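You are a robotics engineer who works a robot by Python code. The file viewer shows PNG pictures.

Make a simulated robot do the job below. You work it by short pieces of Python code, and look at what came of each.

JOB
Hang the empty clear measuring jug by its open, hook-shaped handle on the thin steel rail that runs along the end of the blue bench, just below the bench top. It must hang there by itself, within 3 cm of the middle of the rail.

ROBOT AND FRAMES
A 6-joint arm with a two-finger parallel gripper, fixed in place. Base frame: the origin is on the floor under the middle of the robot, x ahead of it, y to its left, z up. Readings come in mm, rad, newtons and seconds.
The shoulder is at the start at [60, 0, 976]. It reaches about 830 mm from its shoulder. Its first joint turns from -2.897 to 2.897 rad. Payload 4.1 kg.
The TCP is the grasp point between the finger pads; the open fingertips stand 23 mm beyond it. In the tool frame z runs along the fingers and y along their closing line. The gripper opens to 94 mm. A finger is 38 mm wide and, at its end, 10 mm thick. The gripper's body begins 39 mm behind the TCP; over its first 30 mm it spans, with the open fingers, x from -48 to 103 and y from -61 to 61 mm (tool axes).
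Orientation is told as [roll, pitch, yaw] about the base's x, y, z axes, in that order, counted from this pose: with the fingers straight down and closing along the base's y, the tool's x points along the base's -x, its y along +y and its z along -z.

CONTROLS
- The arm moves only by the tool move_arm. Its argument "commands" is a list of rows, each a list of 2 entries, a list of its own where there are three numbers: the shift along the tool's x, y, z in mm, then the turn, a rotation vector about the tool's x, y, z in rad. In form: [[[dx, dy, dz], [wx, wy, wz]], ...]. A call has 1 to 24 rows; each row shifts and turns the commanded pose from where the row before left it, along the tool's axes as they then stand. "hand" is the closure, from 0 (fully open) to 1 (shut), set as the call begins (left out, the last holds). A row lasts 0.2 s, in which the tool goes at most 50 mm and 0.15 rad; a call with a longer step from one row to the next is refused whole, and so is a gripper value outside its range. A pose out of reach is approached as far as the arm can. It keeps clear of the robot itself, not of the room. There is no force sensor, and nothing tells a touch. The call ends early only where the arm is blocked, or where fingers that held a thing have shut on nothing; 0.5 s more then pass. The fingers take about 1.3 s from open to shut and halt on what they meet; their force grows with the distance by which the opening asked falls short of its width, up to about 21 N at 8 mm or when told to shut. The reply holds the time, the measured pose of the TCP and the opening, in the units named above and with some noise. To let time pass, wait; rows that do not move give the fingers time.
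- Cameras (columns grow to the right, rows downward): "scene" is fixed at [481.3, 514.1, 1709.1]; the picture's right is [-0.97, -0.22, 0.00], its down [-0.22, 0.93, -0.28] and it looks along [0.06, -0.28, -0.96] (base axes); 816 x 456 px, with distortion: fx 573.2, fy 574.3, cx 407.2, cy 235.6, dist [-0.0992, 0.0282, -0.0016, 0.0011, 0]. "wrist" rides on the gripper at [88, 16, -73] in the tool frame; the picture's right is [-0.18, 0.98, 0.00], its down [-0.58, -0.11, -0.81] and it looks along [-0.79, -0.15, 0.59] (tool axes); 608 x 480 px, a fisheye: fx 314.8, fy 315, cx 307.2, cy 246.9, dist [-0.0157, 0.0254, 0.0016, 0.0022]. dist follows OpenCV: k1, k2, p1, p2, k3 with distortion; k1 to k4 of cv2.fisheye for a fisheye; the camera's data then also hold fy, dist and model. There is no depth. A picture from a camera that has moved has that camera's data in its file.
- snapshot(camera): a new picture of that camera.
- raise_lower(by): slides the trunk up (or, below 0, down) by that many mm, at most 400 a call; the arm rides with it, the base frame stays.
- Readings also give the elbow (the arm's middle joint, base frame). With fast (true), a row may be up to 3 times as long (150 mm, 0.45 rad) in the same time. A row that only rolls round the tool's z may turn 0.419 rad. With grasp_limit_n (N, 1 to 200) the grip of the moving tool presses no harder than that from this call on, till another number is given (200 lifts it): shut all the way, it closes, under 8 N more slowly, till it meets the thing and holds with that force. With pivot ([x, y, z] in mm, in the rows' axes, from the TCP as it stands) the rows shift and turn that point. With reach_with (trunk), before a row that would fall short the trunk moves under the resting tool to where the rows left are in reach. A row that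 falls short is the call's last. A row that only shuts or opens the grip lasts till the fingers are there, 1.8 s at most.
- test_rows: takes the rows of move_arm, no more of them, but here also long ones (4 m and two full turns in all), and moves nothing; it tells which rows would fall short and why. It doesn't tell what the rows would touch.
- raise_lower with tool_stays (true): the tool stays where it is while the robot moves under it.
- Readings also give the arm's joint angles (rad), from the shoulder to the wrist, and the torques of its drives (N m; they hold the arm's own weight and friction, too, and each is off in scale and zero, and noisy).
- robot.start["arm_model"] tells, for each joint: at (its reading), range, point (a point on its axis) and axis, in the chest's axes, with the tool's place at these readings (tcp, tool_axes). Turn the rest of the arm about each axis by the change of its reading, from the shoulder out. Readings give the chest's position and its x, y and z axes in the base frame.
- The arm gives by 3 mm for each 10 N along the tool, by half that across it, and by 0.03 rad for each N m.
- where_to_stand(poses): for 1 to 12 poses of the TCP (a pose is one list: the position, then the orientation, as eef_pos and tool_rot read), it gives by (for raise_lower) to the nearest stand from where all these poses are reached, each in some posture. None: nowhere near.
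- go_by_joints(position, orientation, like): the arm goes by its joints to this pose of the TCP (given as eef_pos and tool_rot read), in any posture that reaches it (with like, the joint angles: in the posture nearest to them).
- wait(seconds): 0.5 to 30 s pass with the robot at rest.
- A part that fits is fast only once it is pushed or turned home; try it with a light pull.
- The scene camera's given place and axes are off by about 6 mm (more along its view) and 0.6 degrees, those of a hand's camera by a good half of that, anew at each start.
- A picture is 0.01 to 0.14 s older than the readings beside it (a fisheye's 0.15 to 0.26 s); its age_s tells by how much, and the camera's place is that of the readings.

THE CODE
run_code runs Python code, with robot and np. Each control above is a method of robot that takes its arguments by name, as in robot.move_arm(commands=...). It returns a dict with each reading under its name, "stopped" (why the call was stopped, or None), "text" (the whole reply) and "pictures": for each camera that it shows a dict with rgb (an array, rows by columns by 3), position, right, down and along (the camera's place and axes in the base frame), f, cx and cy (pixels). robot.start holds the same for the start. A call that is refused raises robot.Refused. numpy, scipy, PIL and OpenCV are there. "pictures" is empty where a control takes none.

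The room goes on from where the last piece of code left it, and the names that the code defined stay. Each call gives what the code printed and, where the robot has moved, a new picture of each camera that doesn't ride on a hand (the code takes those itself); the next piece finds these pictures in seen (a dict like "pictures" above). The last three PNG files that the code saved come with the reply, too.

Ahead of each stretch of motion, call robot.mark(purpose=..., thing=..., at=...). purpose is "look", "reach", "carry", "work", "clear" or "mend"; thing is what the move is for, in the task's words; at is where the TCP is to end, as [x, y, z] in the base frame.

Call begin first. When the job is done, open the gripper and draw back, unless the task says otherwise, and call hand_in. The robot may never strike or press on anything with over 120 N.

Request:
begin()

```text
The code runs in /workdir/runs/start0.
t: 0.0
eef_pos: [303.8, 303.7, 1103.1]
tool_rot: [0.0, 0.001, 0.001]
gripper_width: 94.3
joint angles: [-0.894, 0.047, 0.0, 1.648, 0.0, 1.447, 0.894]
joint torques: [0.12, -9.69, -0.04, -7.91, 0.01, -0.07, 0.0]
elbow: [92.7, 39.4, 1286.3]
trunk travel left (down, up): [-406.0, 184.0]
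chest position: [-1.2, -0.0, 976.1]
chest axes: [[1.0, 0.0004, 0.0], [-0.0004, 1.0, -0.0001], [0.0, 0.0001, 1.0]]
at 0 s; pictures: scene
```

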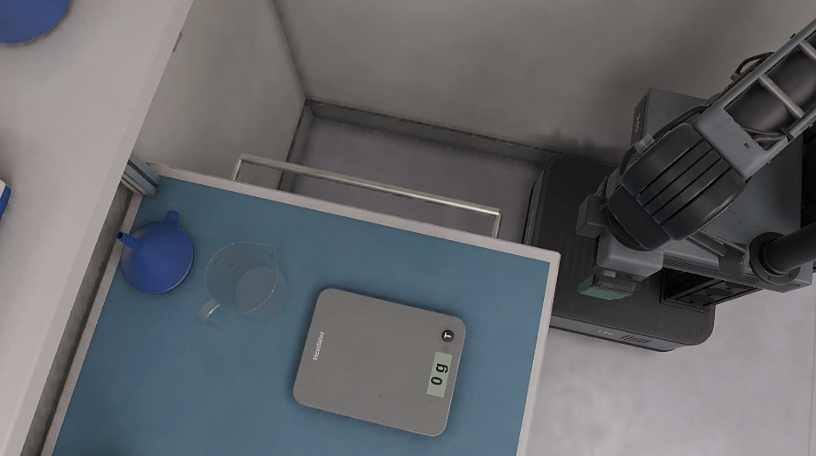

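```python
import numpy as np, cv2
from PIL import Image
s=robot.start
for k,v in s.items():
    if k not in('pictures',): print(k,':',v)
sc=s['pictures']['scene']
print({k:v for k,v in sc.items() if k!='rgb'})
w=robot.snapshot(camera='wrist')
print(w['text'])
wp=w['pictures']['wrist']
print({k:v for k,v in wp.items() if k!='rgb'})
Image.fromarray(wp['rgb']).resize((1216,960),Image.LANCZOS).save('w0.png')
Image.fromarray(sc['rgb']).resize((1632,912),Image.LANCZOS).save('s0.png')
Image.fromarray(sc['rgb']).crop((170,215,320,345)).resize((1200,1040),Image.BICUBIC).save('s0c.png')
```

```text
stopped : None
text : t: 0.0
eef_pos: [303.8, 303.7, 1103.1]
tool_rot: [0.0, 0.001, 0.001]
gripper_width: 94.3
joint angles: [-0.894, 0.047, 0.0, 1.648, 0.0, 1.447, 0.894]
joint torques: [0.12, -9.69, -0.04, -7.91, 0.01, -0.07, 0.0]
elbow: [92.7, 39.4, 1286.3]
trunk travel left (down, up): [-406.0, 184.0]
chest position: [-1.2, -0.0, 976.1]
chest axes: [[1.0, 0.0004, 0.0], [-0.0004, 1.0, -0.0001], [0.0, 0.0001, 1.0]]
t : 0.0
eef_pos : [303.8, 303.7, 1103.1]
tool_rot : [0.0, 0.001, 0.001]
gripper_width : 94.3
joint angles : [-0.894, 0.047, 0.0, 1.648, 0.0, 1.447, 0.894]
joint torques : [0.12, -9.69, -0.04, -7.91, 0.01, -0.07, 0.0]
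elbow : [92.7, 39.4, 1286.3]
trunk travel left (down, up) : [-406.0, 184.0]
chest position : [-1.2, -0.0, 976.1]
chest axes : [[1.0, 0.0004, 0.0], [-0.0004, 1.0, -0.0001], [0.0, 0.0001, 1.0]]
arm_model : {'at': [-0.89378, 0.04747, 0.0, 1.64794, 0.0, 1.44618, 0.89343], 'range': [[-2.86234, 2.86234], [-1.46608, 2.05949], [0.0, 0.0], [0.03491, 2.56563], [-2.86234, 2.86234], [-2.00713, 2.00713], [-3.00197, 3.00197]], 'point': [[60.0, -0.1, -160.8], [60.0, -0.1, 0.1], [62.8, 3.3, 93.6], [92.0, 39.6, 310.2], [161.8, 126.5, 332.7], [304.2, 303.6, 304.3], [304.2, 303.6, 234.3]], 'axis': [[0.0, 0.0001, -1.0], [-0.7795, 0.6264, 0.0001], [0.0, 0.0, 0.0], [-0.7795, 0.6264, 0.0001], [0.6216, 0.7734, -0.1242], [-0.7795, 0.6264, 0.0], [0.0, 0.0001, -1.0]], 'slides': [False, False, False, False, False, False, False], 'tcp': [304.2, 303.6, 127.3], 'tool_axes': [[-1.0, -0.0004, 0.0], [-0.0004, 1.0, 0.0001], [0.0, 0.0001, -1.0]]}
{'position': array([ 481.3,  514.1, 1709.1]), 'right': array([-0.9744, -0.2248,  0.    ]), 'down': array([-0.2156,  0.9344, -0.2835]), 'along': array([ 0.0637, -0.2762, -0.959 ]), 'f': 573.2, 'cx': 407.2, 'cy': 235.6, 'fy': 574.3, 'dist': array([-0.0992,  0.0282, -0.0016,  0.0011,  0.    ]), 'model': 'radial', 'age_s': 0.118}
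taken
{'position': array([ 214.9,  320.7, 1175.5]), 'right': array([ 1.837e-01,  9.830e-01, -1.000e-04]), 'down': array([ 0.5806, -0.1084,  0.8069]), 'along': array([ 0.7932, -0.1484, -0.5906]), 'f': 314.8, 'cx': 307.2, 'cy': 246.9, 'fy': 315.0, 'dist': array([-0.0157,  0.0254,  0.0016,  0.0022]), 'model': 'fisheye', 'age_s': 0.254}
at 0 s; pictures: w0.png, s0.png, s0c.png
```

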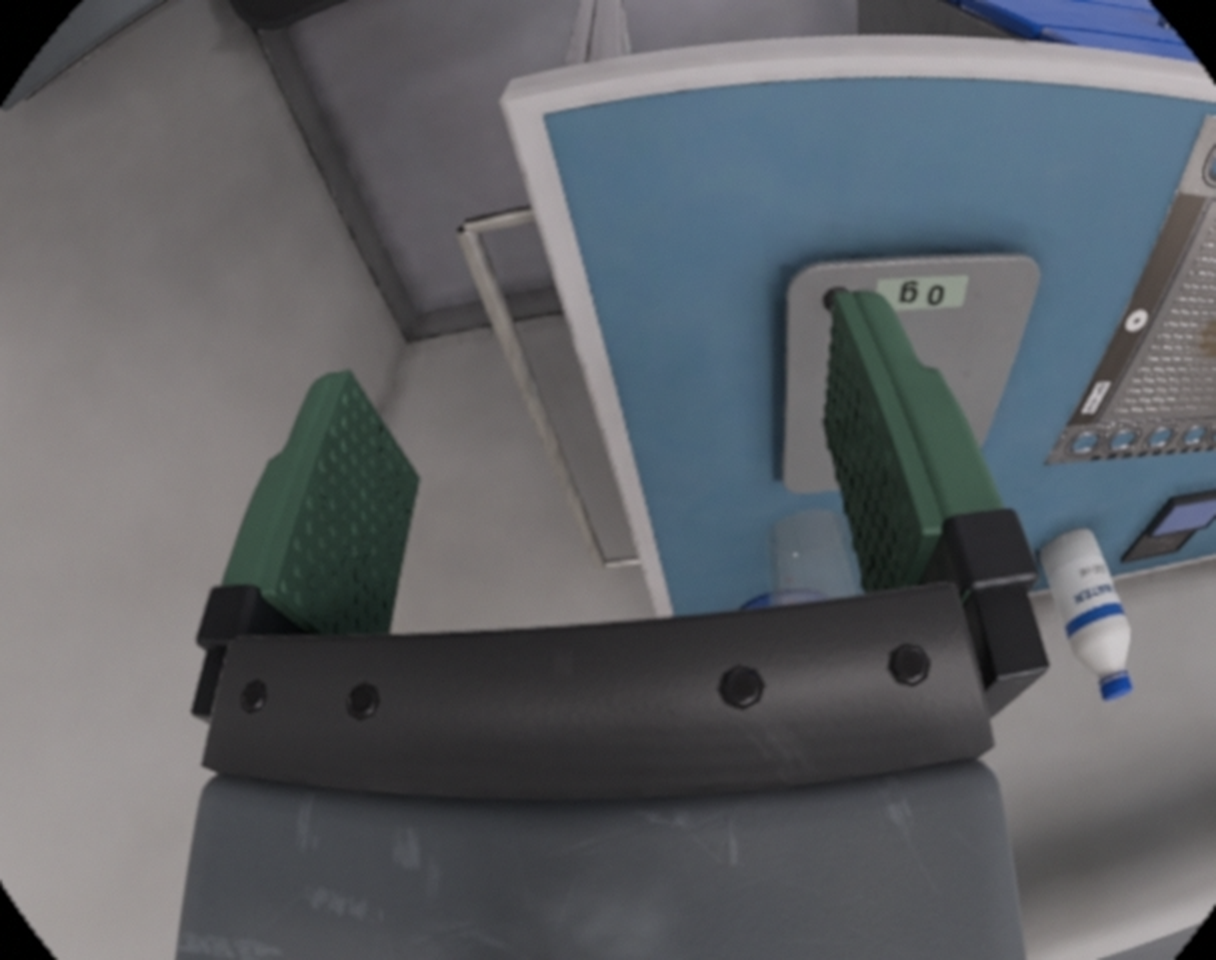

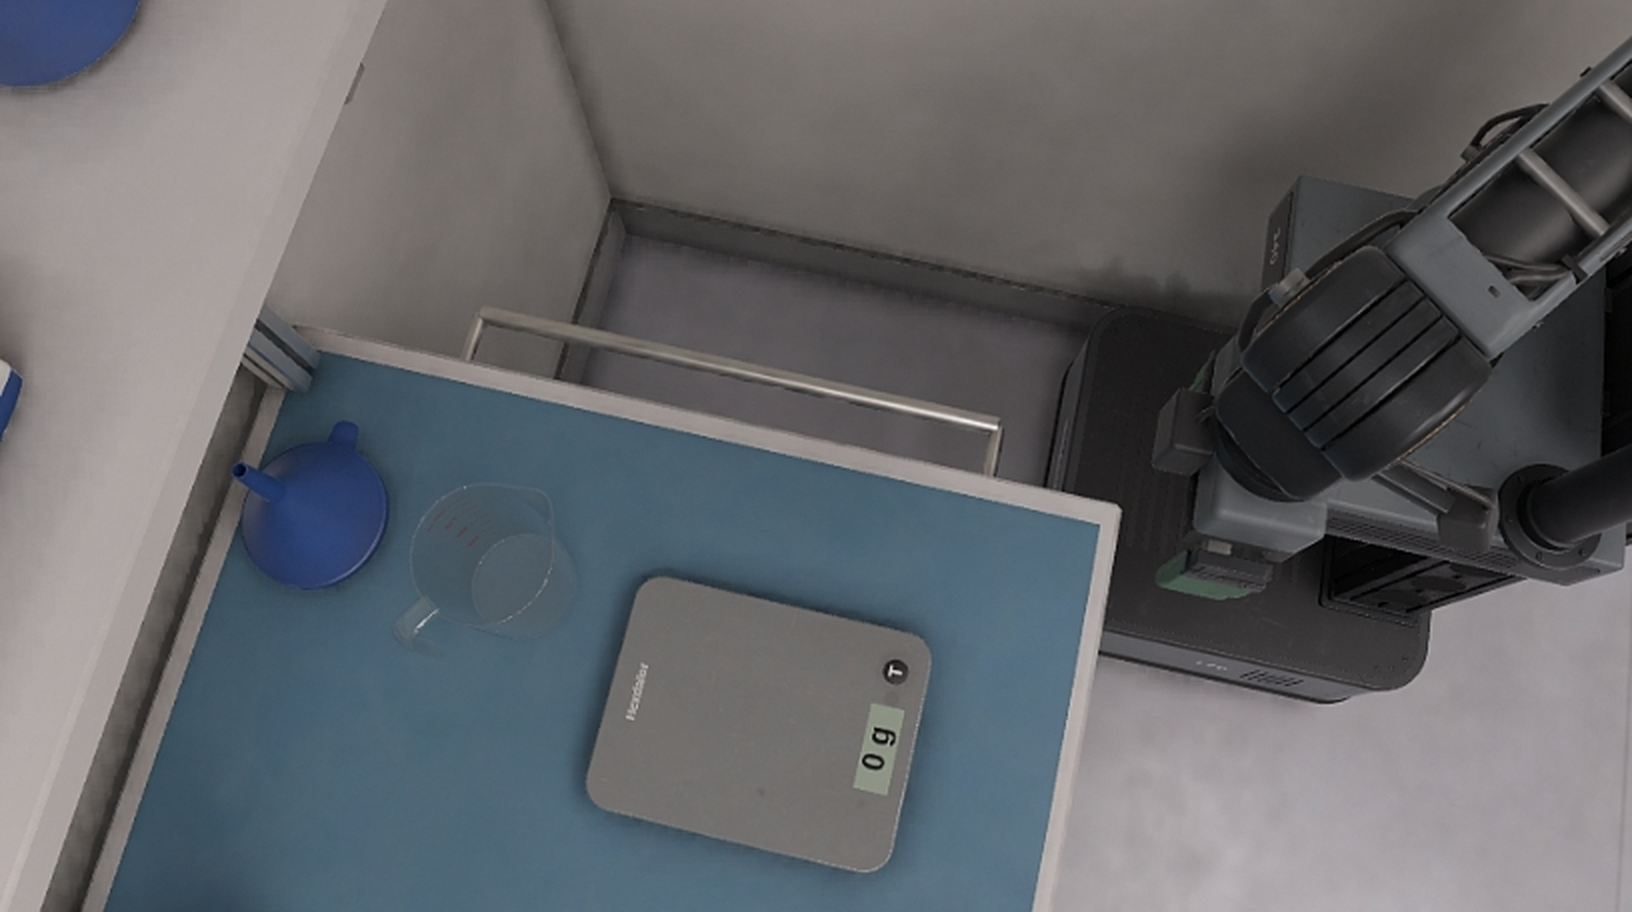

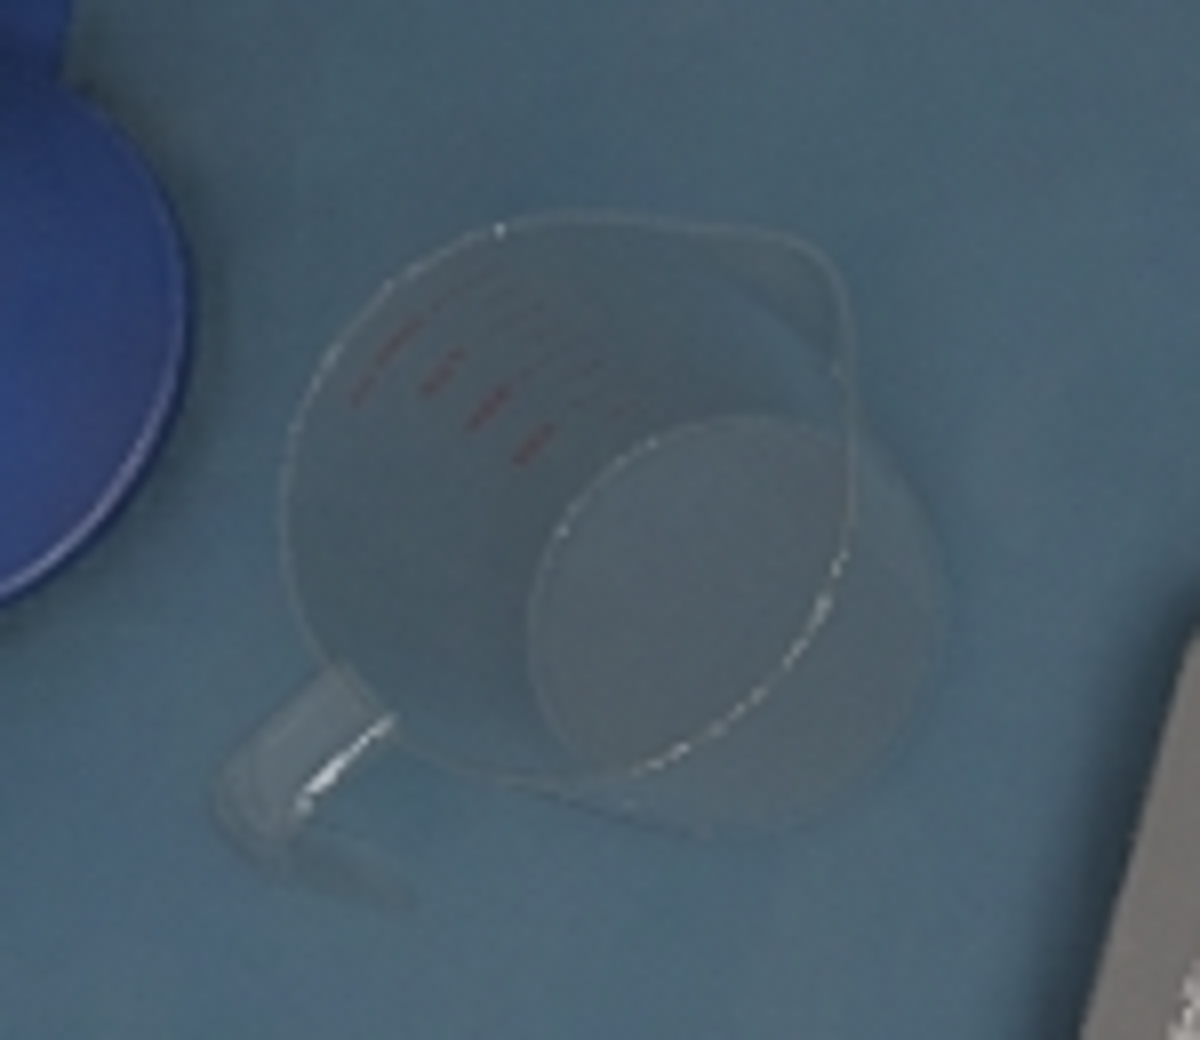

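```python
def K(c): return np.array([[c['f'],0,c['cx']],[0,c['fy'],c['cy']],[0,0,1.]])
def Rc(c): return np.array([c['right'],c['down'],c['along']],float).T
def ray(c,uv):
    p=np.array([[uv]],float)
    if c['model']=='fisheye': n=cv2.fisheye.undistortPoints(p,K(c),np.array(c['dist'],float))[0,0]
    else: n=cv2.undistortPoints(p,K(c),np.array(c['dist'],float))[0,0]
    d=Rc(c)@np.array([n[0],n[1],1]); return np.array(c['position'],float),d/np.linalg.norm(d)
def proj(c,P):
    P=np.atleast_2d(np.array(P,float)); q=(P-c['position'])@Rc(c)
    if c['model']=='fisheye':
        r=np.hypot(q[:,0],q[:,1]); th=np.arctan2(r,q[:,2]); k=c['dist']
        td=th*(1+k[0]*th**2+k[1]*th**4+k[2]*th**6+k[3]*th**8)
        return np.c_[c['cx']+c['f']*td*q[:,0]/np.maximum(r,1e-9),c['cy']+c['fy']*td*q[:,1]/np.maximum(r,1e-9)]
    return cv2.projectPoints(q,np.zeros(3),np.zeros(3),K(c),np.array(c['dist'],float))[0][:,0]
def atz(c,uv,z):
    o,d=ray(c,uv); return o+d*(z-o[2])/d[2]
def tri(*obs):
    A=np.zeros((3,3));b=np.zeros(3);rs=[ray(c,uv) for c,uv in obs]
    for o,d in rs:
        M=np.eye(3)-np.outer(d,d);A+=M;b+=M@o
    P=np.linalg.solve(A,b)
    return P,[round(float(np.linalg.norm(np.cross(P-o,d))),1) for o,d in rs]
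def crop(c,box,name,scale=6,enh=False,grid=10):
    im=c['rgb'] if isinstance(c,dict) else c
    x0,y0,x1,y1=box
    a=im[y0:y1,x0:x1].astype(np.float32)
    if enh:
        lo,hi=np.percentile(a,[1,99.3],axis=(0,1)); a=(a-lo)/(hi-lo)*255
    a=cv2.resize(a,None,fx=scale,fy=scale,interpolation=cv2.INTER_CUBIC)
    a=np.ascontiguousarray(np.clip(a,0,255).astype(np.uint8))
    for x in range(x0,x1):
        if x%grid==0:
            X=int((x-x0+.5)*scale); cv2.line(a,(X,0),(X,8),(255,255,0),1); cv2.putText(a,str(x),(X-12,20),0,.38,(255,255,0))
    for y in range(y0,y1):
        if y%grid==0:
            Y=int((y-y0+.5)*scale); cv2.line(a,(0,Y),(8,Y),(255,255,0),1); cv2.putText(a,str(y),(10,Y+4),0,.38,(255,255,0))
    if name: Image.fromarray(a).save(name)
    return a
np.set_printoptions(precision=3,suppress=True)
def avg(cam,n=8):
    ps=[robot.snapshot(camera=cam)['pictures'][cam] for i in range(n)]
    c=dict(ps[-1]); c['rgb']=np.mean([p['rgb'].astype(np.float32) for p in ps],0); return c
S0=avg('scene');W0=avg('wrist')
h=lambda u,v:((u+.5)/2-.5,(v+.5)/2-.5)
for n,a,b in [('corner out',(1119,507),(503,100)),('corner blue',(1099,524),(544,116)),('rail near',(998,426),(464,231)),('rail far',(484,314),(606,565)),('T',(895,671),(835,298)),('disp',(888,796),(967,277))]:
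    print(n,*tri((S0,h(*a)),(W0,h(*b))))
crop(S0,(180,225,305,340),'a.png',9,True)
crop(W0,(360,230,450,320),'b.png',10,True)
crop(S0,(440,185,580,285),'c.png',8)
```

```text
corner out [302.942 246.144 859.959] [1.5, 1.5]
corner blue [316.209 263.91  861.942] [1.9, 1.9]
rail near [401.498 181.818 804.594] [1.1, 1.1]
rail far [851.516 185.854 805.869] [5.4, 5.4]
T [445.783 409.099 877.863] [1.6, 1.6]
disp [433.059 494.914 880.398] [0.2, 0.2]
at 0 s; pictures: a.png, b.png, c.png
```

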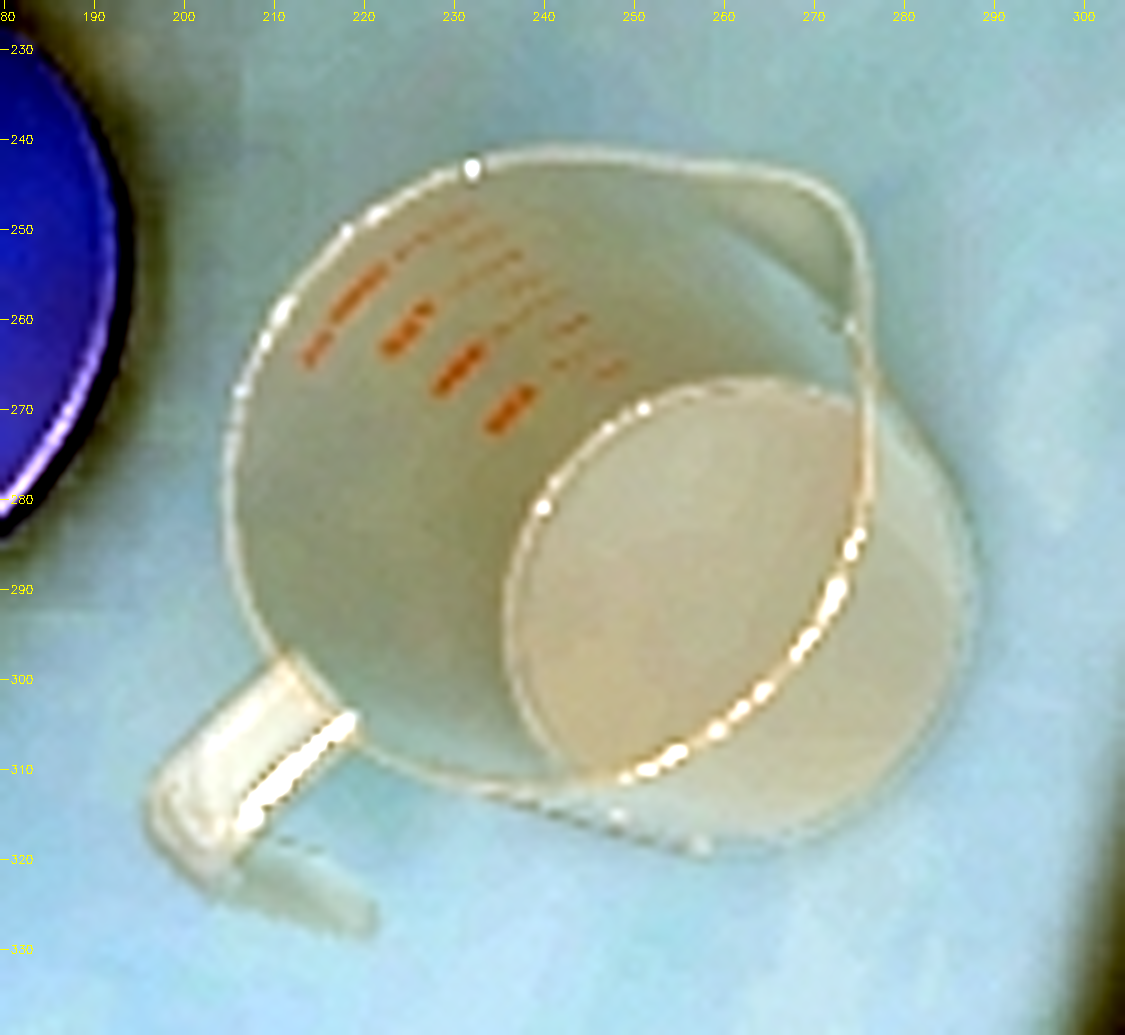

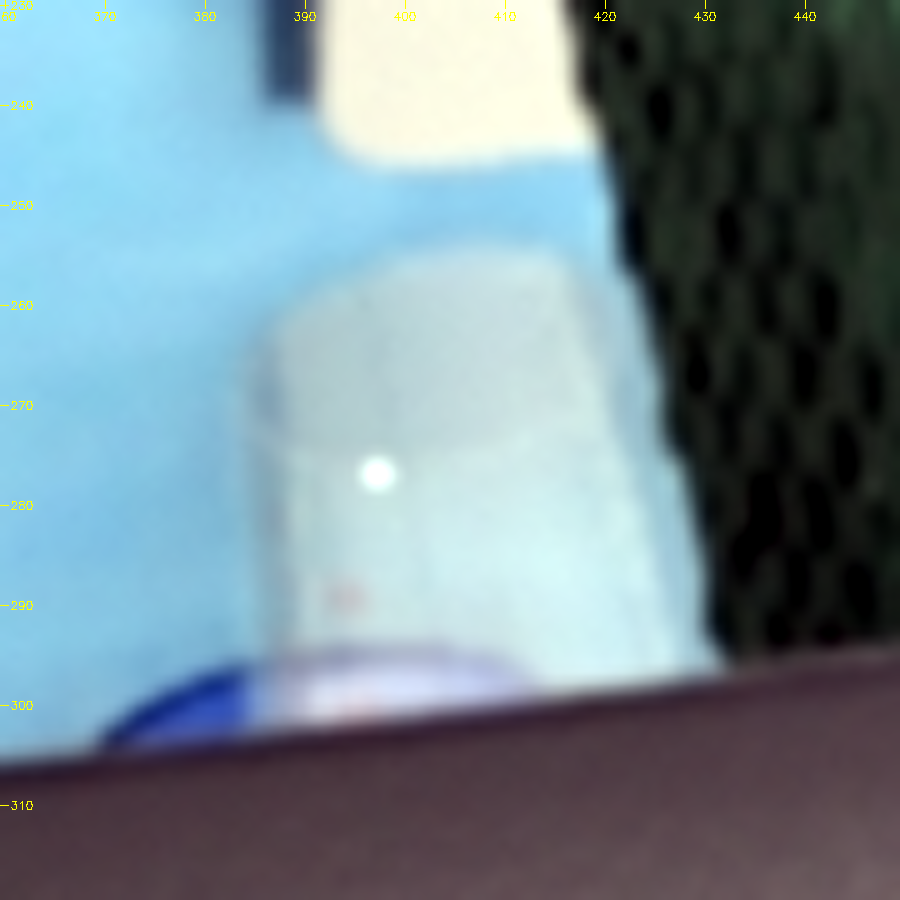

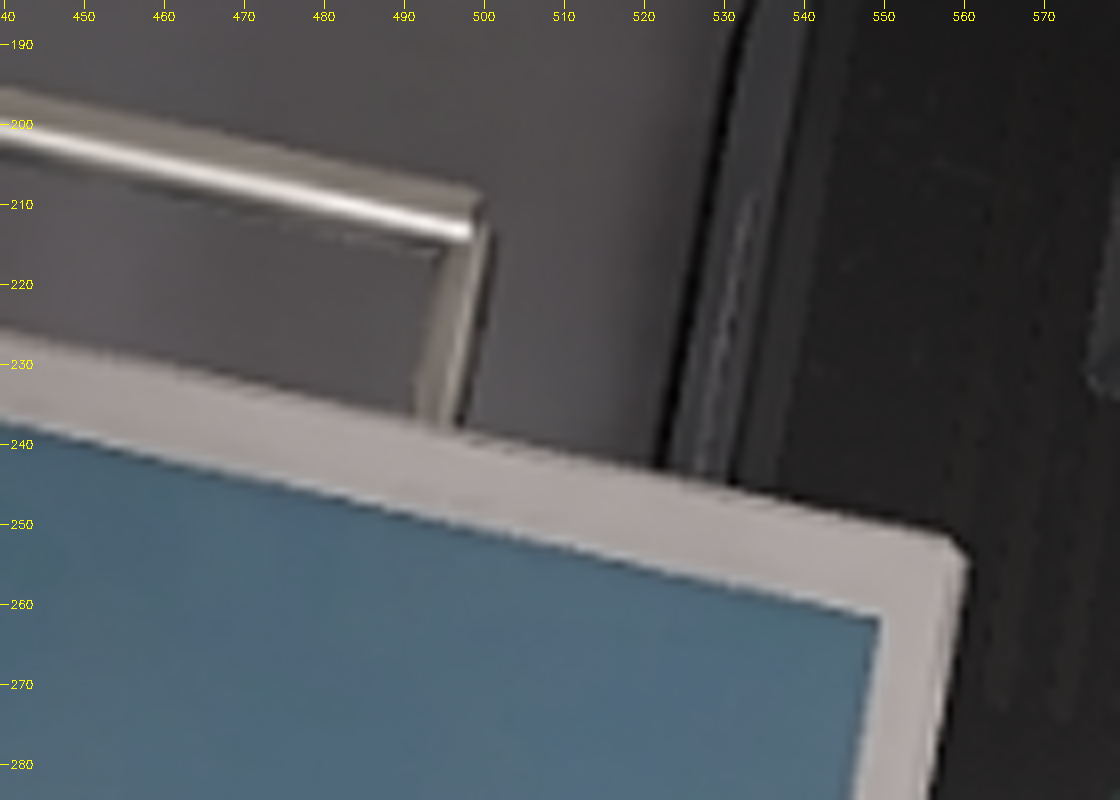

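```python
from scipy.optimize import least_squares
g=lambda X,Y:(180+X/9-.5,225+Y/9-.5)
rim=[g(*p) for p in [(472,168),(376,213),(283,310),(241,390),(228,490),(245,600),(400,758),(480,785),(560,790),(650,768),(765,688),(835,590),(860,535),(560,152)]]
bot=[g(*p) for p in [(543,507),(609,428),(643,408),(750,380),(850,402),(508,620),(530,720),(970,570),(955,680),(880,785),(740,840)]]
def circ(P):
    A=np.c_[2*P[:,:2],np.ones(len(P))];x=np.linalg.lstsq(A,(P[:,:2]**2).sum(1),rcond=None)[0]
    r=np.sqrt(x[2]+x[0]**2+x[1]**2);return x[:2],r,np.std(np.linalg.norm(P[:,:2]-x[:2],axis=1))
print(circ(np.array([atz(S0,p,863) for p in bot])))
for z in (950,960,970,980,990): print(z,circ(np.array([atz(S0,p,z) for p in rim])),[atz(S0,g(*p),z) for p in [(835,195),(320,690),(178,848),(290,655),(355,725)]])
for z in (880,890,900,910,920): print(z,atz(S0,g(365,920),z))
print('edge',[atz(S0,h(*p),860) for p in [(1119,507),(300,325),(320,352),(105,910),(1038,910)]])
print('funnel',atz(S0,h(315,515),862),atz(S0,h(388,512),862))
print('scale',[atz(S0,h(*p),878) for p in [(645,575),(930,640),(885,872),(587,800)]])
for z in (1200,1250,1300,1350,1400): print('shelf',z,[atz(S0,h(*p),z) for p in [(385,0),(245,350),(45,910)]])
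print('floor',[atz(S0,h(*p),0) for p in [(625,235),(1080,330)]])
print('wrist bottom',atz(W0,(403,264),861))
crop(W0,(400,200,608,480),'b.png',4)
```

```text
(array([731.455, 406.181]), np.float64(39.131348825363695), np.float64(0.15441080767554144))
950 (array([740.907, 403.027]), np.float64(49.49203431048431), np.float64(0.32499330340780747)) [array([710.   , 352.274, 950.   ]), array([764.415, 444.106, 950.   ]), array([778.166, 471.96 , 950.   ]), array([770.565, 440.102, 950.   ]), array([757.55 , 447.916, 950.   ])]
960 (array([737.487, 404.49 ]), np.float64(48.84005124751227), np.float64(0.32071200577365583)) [array([706.987, 354.406, 960.   ]), array([760.686, 445.028, 960.   ]), array([774.256, 472.515, 960.   ]), array([766.755, 441.077, 960.   ]), array([753.911, 448.788, 960.   ])]
970 (array([734.067, 405.954]), np.float64(48.188068184528255), np.float64(0.3164307081395196)) [array([703.974, 356.538, 970.   ]), array([756.956, 445.95 , 970.   ]), array([770.345, 473.07 , 970.   ]), array([762.944, 442.052, 970.   ]), array([750.272, 449.659, 970.   ])]
980 (array([730.647, 407.417]), np.float64(47.53608512155687), np.float64(0.3121494105053709)) [array([700.962, 358.67 , 980.   ]), array([753.227, 446.872, 980.   ]), array([766.434, 473.625, 980.   ]), array([759.133, 443.027, 980.   ]), array([746.633, 450.531, 980.   ])]
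990 (array([727.227, 408.88 ]), np.float64(46.88410205858343), np.float64(0.30786811287123333)) [array([697.949, 360.802, 990.   ]), array([749.497, 447.794, 990.   ]), array([762.523, 474.18 , 990.   ]), array([755.323, 444.001, 990.   ]), array([742.994, 451.403, 990.   ])]
880 [771.625 471.918 880.   ]
890 [768.123 472.427 890.   ]
900 [764.622 472.935 900.   ]
910 [761.12  473.444 910.   ]
920 [757.618 473.953 920.   ]
edge [array([303.12 , 244.586, 860.   ]), array([977.995, 242.842, 860.   ]), array([952.878, 261.667, 860.   ]), array([966.648, 709.915, 860.   ]), array([311.978, 548.176, 860.   ])]
funnel [908.37  391.921 862.   ] [852.232 376.249 862.   ]
scale [array([640.997, 380.419, 878.   ]), array([426.372, 380.042, 878.   ]), array([424.222, 545.591, 878.   ]), array([639.074, 546.02 , 878.   ])]
shelf 1200 [array([ 803.678,  159.847, 1200.   ]), array([ 801.868,  370.068, 1200.   ]), array([ 799.273,  638.842, 1200.   ])]
shelf 1250 [array([ 772.016,  194.639, 1250.   ]), array([ 770.384,  384.214, 1250.   ]), array([ 768.044,  626.591, 1250.   ])]
shelf 1300 [array([ 740.355,  229.431, 1300.   ]), array([ 738.9 ,  398.36, 1300.  ]), array([ 736.815,  614.34 , 1300.   ])]
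shelf 1350 [array([ 708.693,  264.224, 1350.   ]), array([ 707.416,  412.506, 1350.   ]), array([ 705.586,  602.089, 1350.   ])]
shelf 1400 [array([ 677.032,  299.016, 1400.   ]), array([ 675.933,  426.651, 1400.   ]), array([ 674.357,  589.837, 1400.   ])]
floor [array([ 995.717, -306.875,    0.   ]), array([ 229.435, -307.88 ,    0.   ])]
wrist bottom [724.521 410.085 861.   ]
at 0 s; pictures: b.png
```

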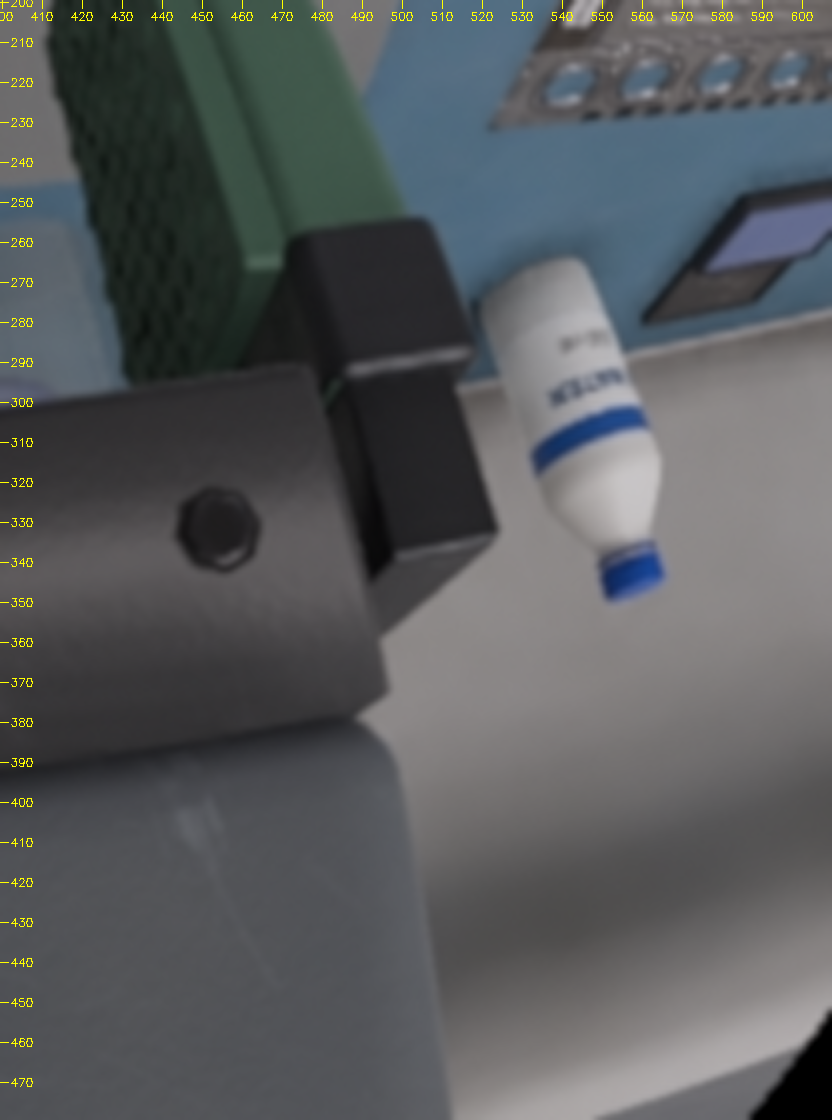

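```python
from scipy.spatial.transform import Rotation as Rot
R0=np.diag([-1.,1,-1])
def Rof(rpy): return Rot.from_euler('xyz',rpy).as_matrix()@R0
def rpyof(R): return Rot.from_matrix(R@R0.T).as_euler('xyz')
p0=np.array(s['eef_pos']);Rs=Rof(s['tool_rot'])
WT=dict(W0)
WT['position']=Rs.T@(W0['position']-p0)
for k in('right','down','along'): WT[k]=Rs.T@W0[k]
print(WT['position'])
def atk(c,uv,k,val):
    o,d=ray(c,uv); return o+d*(val-o[k])/d[k]
for p in [(350,372),(420,478),(268,595),(390,632)]: print('L',p,atk(WT,h(*p),1,-47.15))
for p in [(835,291),(823,420),(925,535),(865,590)]: print('R',p,atk(WT,h(*p),1,47.15))
for p in [(228,637),(600,625),(955,583)]: print('bar',p,atk(WT,h(*p),2,-39),atk(WT,h(*p),2,-45),atk(WT,h(*p),2,-50))
print('bracket',atk(S0,h(355,85),1,255),atk(S0,h(355,85),1,265))
crop(S0,(560,150,720,320),'a.png',6,False)
a=crop(np.clip(S0['rgb']*1.9,0,255),(560,150,720,320),None,6)
def draw(a,c,P,box,scale,col=(255,0,0),closed=False):
    q=(proj(c,P)-np.array(box[:2])+.5)*scale
    cv2.polylines(a,[np.round(q*16).astype(np.int32)],closed,col,1,cv2.LINE_AA,4)
Image.fromarray(a).save('a.png')
for z,col in((-39,(255,0,0)),(-69,(0,255,255))):
    draw(a,S0,np.array([[-48,-61,z],[103,-61,z],[103,61,z],[-48,61,z]])@Rs.T+p0,(560,150),6,col,True)
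draw(a,S0,np.array([[-19,57,23],[19,57,23],[19,57,-39],[-19,57,-39]])@Rs.T+p0,(560,150),6,(0,255,0),True)
Image.fromarray(a).save('b.png')
```

```text
[ 88.955  17.089 -72.311]
L (350, 372) [ 23.076 -47.15   12.763]
L (420, 478) [-11.201 -47.15   12.87 ]
L (268, 595) [ 24.491 -47.15  -35.769]
L (390, 632) [-11.563 -47.15  -25.253]
R (835, 291) [13.171 47.15  27.801]
R (823, 420) [-27.047  47.15   29.419]
R (925, 535) [ 13.629  47.15  -29.358]
R (865, 590) [-27.256  47.15  -17.108]
bar (228, 637) [ 16.567 -61.844 -39.   ] [ 29.606 -47.627 -45.   ] [ 40.471 -35.779 -50.   ]
bar (600, 625) [ 16.625   1.551 -39.   ] [ 29.653   4.35  -45.   ] [ 40.51    6.682 -50.   ]
bar (955, 583) [ 17.09   48.025 -39.   ] [ 30.035  42.453 -45.   ] [ 40.822  37.809 -50.   ]
bracket [ 757.668  255.    1268.247] [ 747.002  265.    1285.261]
at 0 s; pictures: a.png, b.png
```

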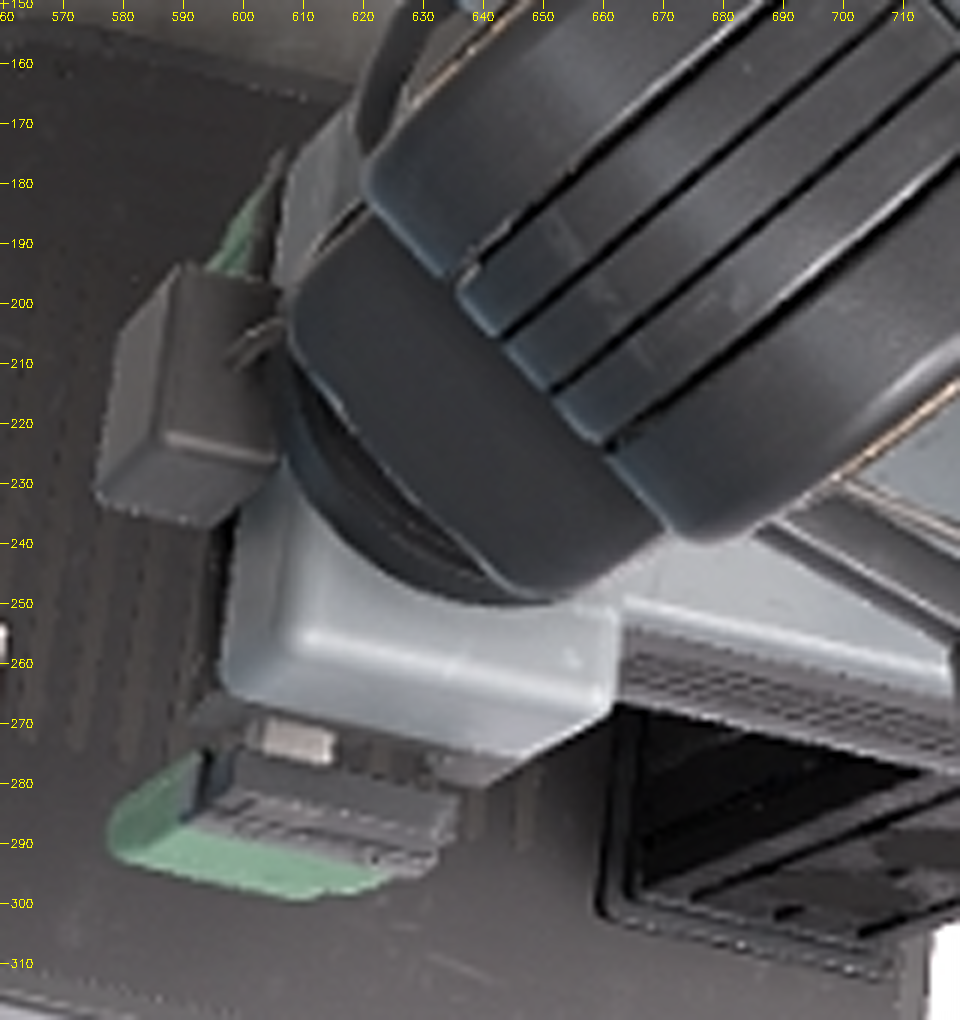

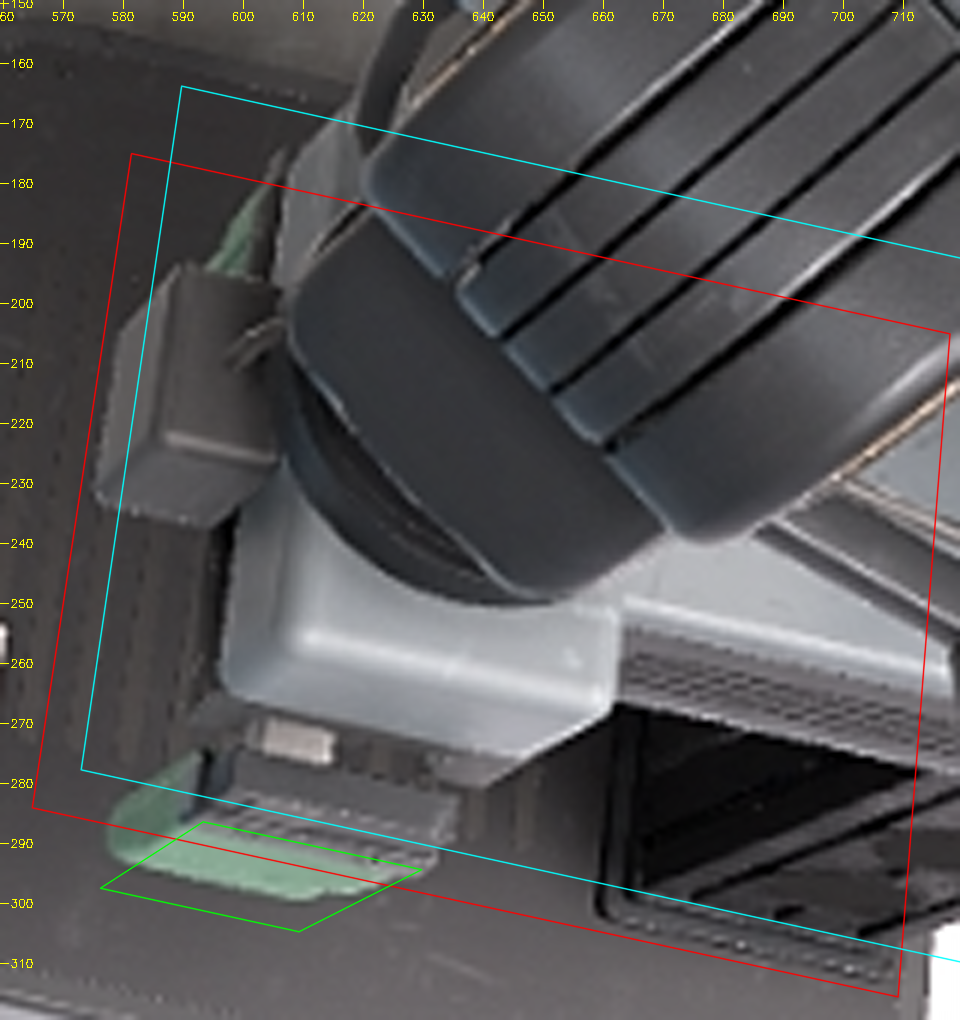

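```python
from scipy.spatial.transform import Slerp
from scipy.interpolate import PchipInterpolator
UP=np.array([0,0,1.])
last=s
def cur(): return np.array(last['eef_pos'],float),Rof(last['tool_rot'])
def grasp_pose(c,zr,ang,t=55,a=4.2,above=5.2,r=44.2,al=1.3):
    A=np.radians(ang);t=np.radians(t);a=np.radians(a)
    hd=np.array([np.cos(A),np.sin(A),0]);lf=np.cross(UP,hd)
    y=lf*np.cos(a)-UP*np.sin(a);wu=UP*np.cos(a)+lf*np.sin(a)
    z=hd*np.sin(t)-wu*np.cos(t)
    return np.array([c[0],c[1],zr])+lf*r+wu*above+hd*al,np.c_[np.cross(y,z),y,z]
def to_rows(poses):
    return [[(Ra.T@(pb-pa)).tolist(),Rot.from_matrix(Ra.T@Rb).as_rotvec().tolist()] for (pa,Ra),(pb,Rb) in zip(poses[:-1],poses[1:])]
def path(wps,v=40,w=0.13,ease=True):
    d=[max(np.linalg.norm(b[0]-a[0])/v,Rot.from_matrix(a[1].T@b[1]).magnitude()/w,1e-3) for a,b in zip(wps[:-1],wps[1:])]
    T=np.r_[0,np.cumsum(d)];n=int(np.ceil(T[-1]+(1 if ease else 0)))
    st=np.ones(n)
    if ease and n>2: st[0]=st[-1]=.5
    u=np.clip(np.r_[0,np.cumsum(st)]/st.sum()*T[-1],0,T[-1])
    P=PchipInterpolator(T,np.array([a[0] for a in wps]))(u);Rr=Slerp(T,Rot.from_matrix([a[1] for a in wps]))(u).as_matrix()
    return list(zip(P,Rr))
def go(wps,v=40,w=0.13,**kw):
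    global last
    rows=to_rows(path([cur()]+wps,v,w));print(len(rows),'rows')
    last=robot.move_arm(commands=rows,**kw);print(last['text'])
    p,R=cur();print('err',p-wps[-1][0],Rot.from_matrix(R@wps[-1][1].T).as_rotvec())
am=s['arm_model']
def fk(q,chest=np.array([-1.2,0,976.1])):
    p=np.array(am['tcp']);R=np.array(am['tool_axes']).T
    for i in range(6,-1,-1):
        ax=np.array(am['axis'][i])
        if np.linalg.norm(ax)<.5: continue
        M=Rot.from_rotvec(ax/np.linalg.norm(ax)*(q[i]-am['at'][i])).as_matrix();o=np.array(am['point'][i])
        p=o+M@(p-o);R=M@R
    return p+chest,R
def ik(p,R,q0,chest=np.array([-1.2,0,976.1])):
    def f(q):
        a,b=fk(q,chest);return np.r_[a-p,300*Rot.from_matrix(b@R.T).as_rotvec(),q[2]]
    r=least_squares(f,q0);return r.x,np.linalg.norm(r.fun)
JC=np.array([731.5,406.5]);ZR=977;ANG=60
pg,Rg=grasp_pose(JC,ZR,ANG)
hd=np.array([.5,.866,0])
ppre=pg+UP*42-hd*18
print(pg,rpyof(Rg))
ps=path([cur(),(ppre,Rg),(pg,Rg)])
q=np.array(s['joint angles'])
for p,R in ps:
    q,e=ik(p,R,q);print(p,q,round(e,2),'cam',p+R@[88,16,-73])
print(robot.test_rows(commands=to_rows(ps))['text'])
Rz=Rot.from_euler('z',30,degrees=True).as_matrix();Rx=Rot.from_euler('x',42,degrees=True).as_matrix()
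Rh=Rz@Rg;rail=np.array([626,183,805.]);ph=np.array([582,127,822.])
for p,R in [(pg+UP*45-hd*18,Rg),(ph+UP*190,Rh),(ph+UP*90,Rh),(ph,Rh),(rail+Rx@(ph-rail),Rx@Rh)]:
    q,e=ik(p,R,q);print(p,q,round(e,2),R[:,2])
```

```text
[693.542 429.916 982.186] [-0.127 -0.956  1.151]
[ 303.8  303.7 1103.1] [-0.892  0.05  -0.     1.646  0.001  1.446  0.891] 0.0 cam [ 215.857  319.612 1176.188]
[ 330.826  307.018 1102.963] [-0.853  0.092  0.     1.598 -0.015  1.413  0.811] 0.0 cam [ 239.565  317.794 1172.85 ]
[ 381.935  314.146 1101.863] [-0.785  0.176 -0.     1.502 -0.034  1.341  0.662] 0.0 cam [ 285.087  314.454 1164.706]
[ 429.137  321.889 1099.653] [-0.729  0.259  0.     1.407 -0.037  1.266  0.522] 0.0 cam [ 328.167  311.597 1154.681]
[ 472.453  330.199 1096.319] [-0.682  0.342 -0.     1.314 -0.025  1.189  0.388] 0.0 cam [ 368.886  309.329 1142.875]
[ 511.905  339.027 1091.851] [-0.642  0.424 -0.     1.224  0.002  1.111  0.255] 0.0 cam [ 407.305  307.754 1129.4  ]
[ 547.514  348.327 1086.236] [-0.609  0.504  0.     1.138  0.043  1.036  0.12 ] 0.0 cam [ 443.46   306.976 1114.375]
[ 579.303  358.05  1079.462] [-0.58   0.582  0.     1.056  0.099  0.963 -0.02 ] 0.0 cam [ 477.363  307.094 1097.923]
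[ 607.292  368.148 1071.518] [-0.556  0.66   0.     0.976  0.171  0.894 -0.167] 0.0 cam [ 509.007  308.197 1080.173]
[ 631.505  378.573 1062.391] [-0.535  0.738  0.     0.9    0.259  0.832 -0.326] 0.0 cam [ 538.36   310.369 1061.255]
[ 651.961  389.278 1052.07 ] [-0.518  0.815  0.     0.825  0.364  0.779 -0.497] 0.0 cam [ 565.369  313.681 1041.3  ]
[ 668.683  400.214 1040.543] [-0.505  0.893 -0.     0.751  0.486  0.737 -0.68 ] 0.0 cam [ 589.961  318.193 1020.434]
[ 681.693  411.333 1027.798] [-0.494  0.973 -0.     0.676  0.62   0.711 -0.873] 0.0 cam [612.043 323.949 998.782]
[ 690.658  423.37  1002.134] [-0.5    1.07  -0.     0.582  0.651  0.7   -0.918] 0.0 cam [623.619 334.743 970.829]
[693.542 429.916 982.186] [-0.506  1.12   0.     0.546  0.656  0.684 -0.924] 0.0 cam [626.503 341.289 950.881]
every row is in reach
[ 684.542  414.328 1027.186] [-0.491  0.996 -0.     0.644  0.65   0.714 -0.917] 0.0 [ 0.446  0.688 -0.572]
[ 582.  127. 1012.] [ 0.035  0.555 -0.     1.45   1.012  1.315 -2.016] 0.0 [ 0.042  0.819 -0.572]
[582. 127. 912.] [ 0.035  0.698 -0.     1.536  1.076  1.199 -2.223] 0.0 [ 0.042  0.819 -0.572]
[582. 127. 822.] [ 0.035  0.875  0.     1.529  1.143  1.123 -2.39 ] 0.0 [ 0.042  0.819 -0.572]
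[582.    130.009 780.162] [ 0.088  1.296  0.     1.294  1.597  1.699 -2.64 ] 0.0 [0.042 0.992 0.123]
at 0 s; pictures: scene
```

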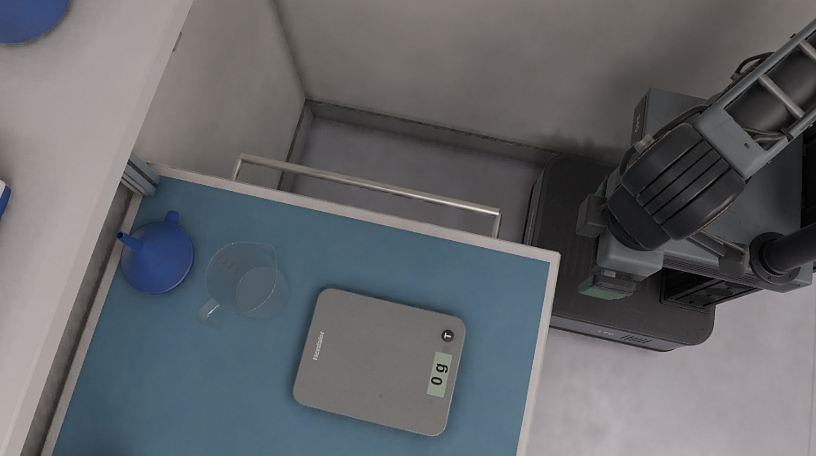

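```python
robot.mark(purpose='reach',thing='measuring jug',at=pg.round().tolist())
go([ps[4],ps[8]],v=46,w=.14,hand=0.5)
W1=avg('wrist');S1=avg('scene');P1=cur()
crop(W1,(0,0,608,480),'a.png',2,grid=50)
print(proj(W1,[[731.5,406.5,977],[731.5,406.5,861]]))
```

```text
9 rows
t: 2.3
eef_pos: [607.5, 368.7, 1071.8]
tool_rot: [0.087, -0.626, 0.631]
gripper_width: 46.8
joint angles: [-0.557, 0.656, 0.0, 0.983, 0.168, 0.89, -0.168]
joint torques: [1.08, -17.97, 0.23, -8.61, 0.33, -0.69, -0.05]
elbow: [245.8, 114.3, 1200.8]
joints allow a turn about the tool's z of: [3.142, -2.793]
trunk travel left (down, up): [-406.0, 184.0]
chest position: [-1.4, -0.0, 976.1]
chest axes: [[1.0, 0.0, 0.0003], [0.0, 1.0, 0.0], [-0.0003, 0.0, 1.0]]
err [0.208 0.552 0.282] [-0.002 -0.003  0.   ]
[[250.3   136.483]
 [236.712  32.074]]
at 2 s; pictures: scene, a.png
```

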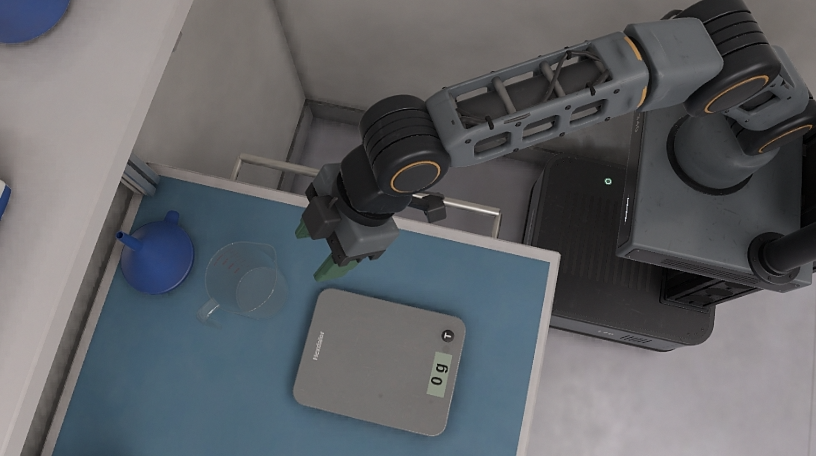

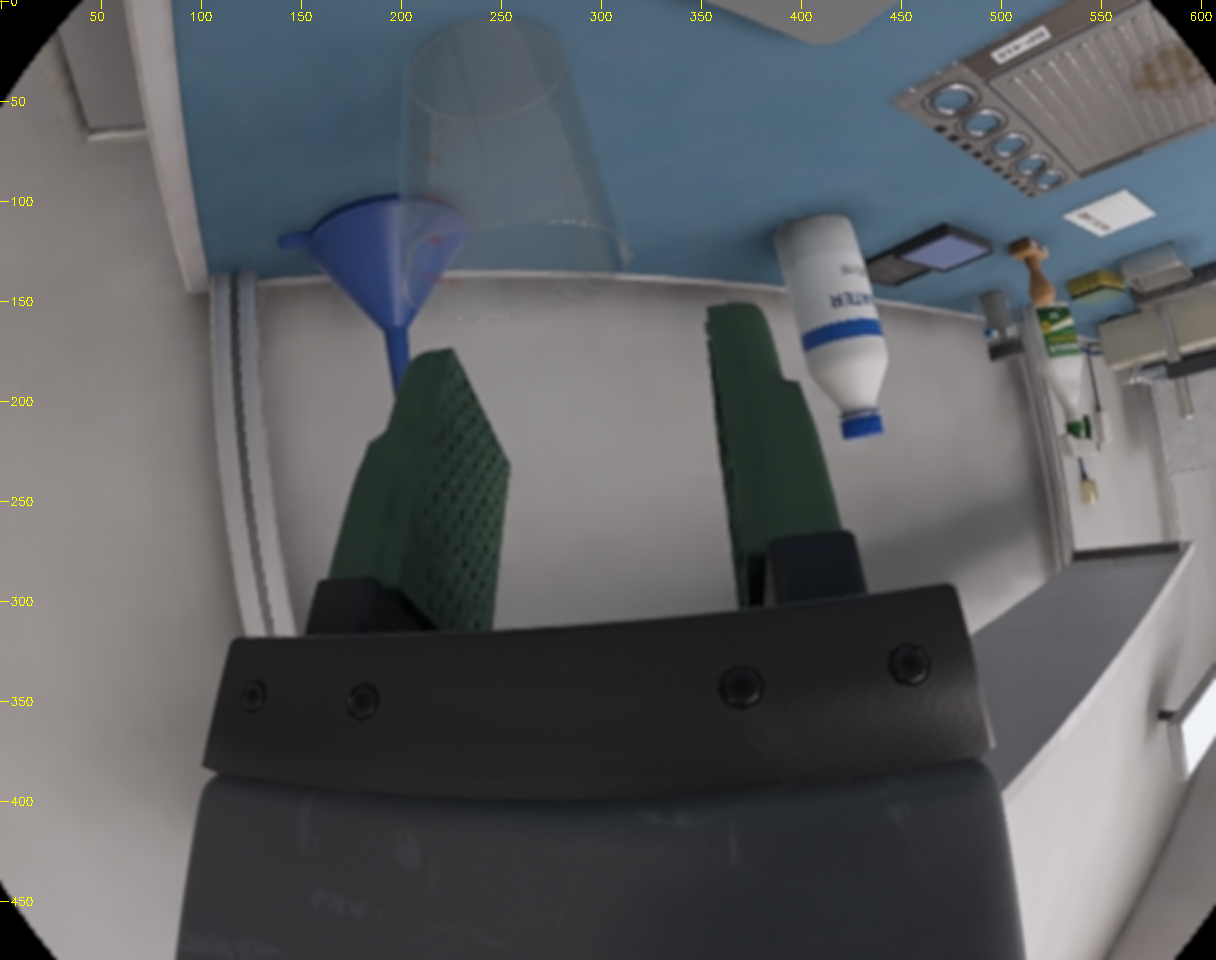

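```python
W1=avg('wrist',24)
def hp(c,s=5,gain=9):
    a=c['rgb'].astype(np.float32).mean(2);b=a-cv2.GaussianBlur(a,(0,0),s)
    return np.repeat(np.clip(128+gain*b,0,255)[...,None],3,2)
box=(185,0,335,175)
a=crop(hp(W1,4,16),box,'a.png',7)
th=np.linspace(0,2*np.pi,80)
def ring(c,r,z): return np.c_[c[0]+r*np.cos(th),c[1]+r*np.sin(th),np.full_like(th,z)]
a=crop(W1,box,None,7,True)
draw(a,W1,ring(JC,47.7,977),box,7);draw(a,W1,ring(JC,39.2,863),box,7)
draw(a,W1,[np.r_[JC,z]+hd*r for r,z in[(48,975),(74,975),(74,895)]],box,7,(0,255,0))
Image.fromarray(a).save('b.png')
a=crop(np.clip(S1['rgb']*1.7,0,255),(280,150,460,300),None,6)
p,R=P1
for y in(-23.4,23.4,33.4): draw(a,S1,np.array([[-19,y,23],[19,y,23],[19,y,-39],[-19,y,-39]])@R.T+p,(280,150),6,(255,0,0),True)
Image.fromarray(a).save('c.png')
```

```text
at 2 s; pictures: a.png, b.png, c.png
```

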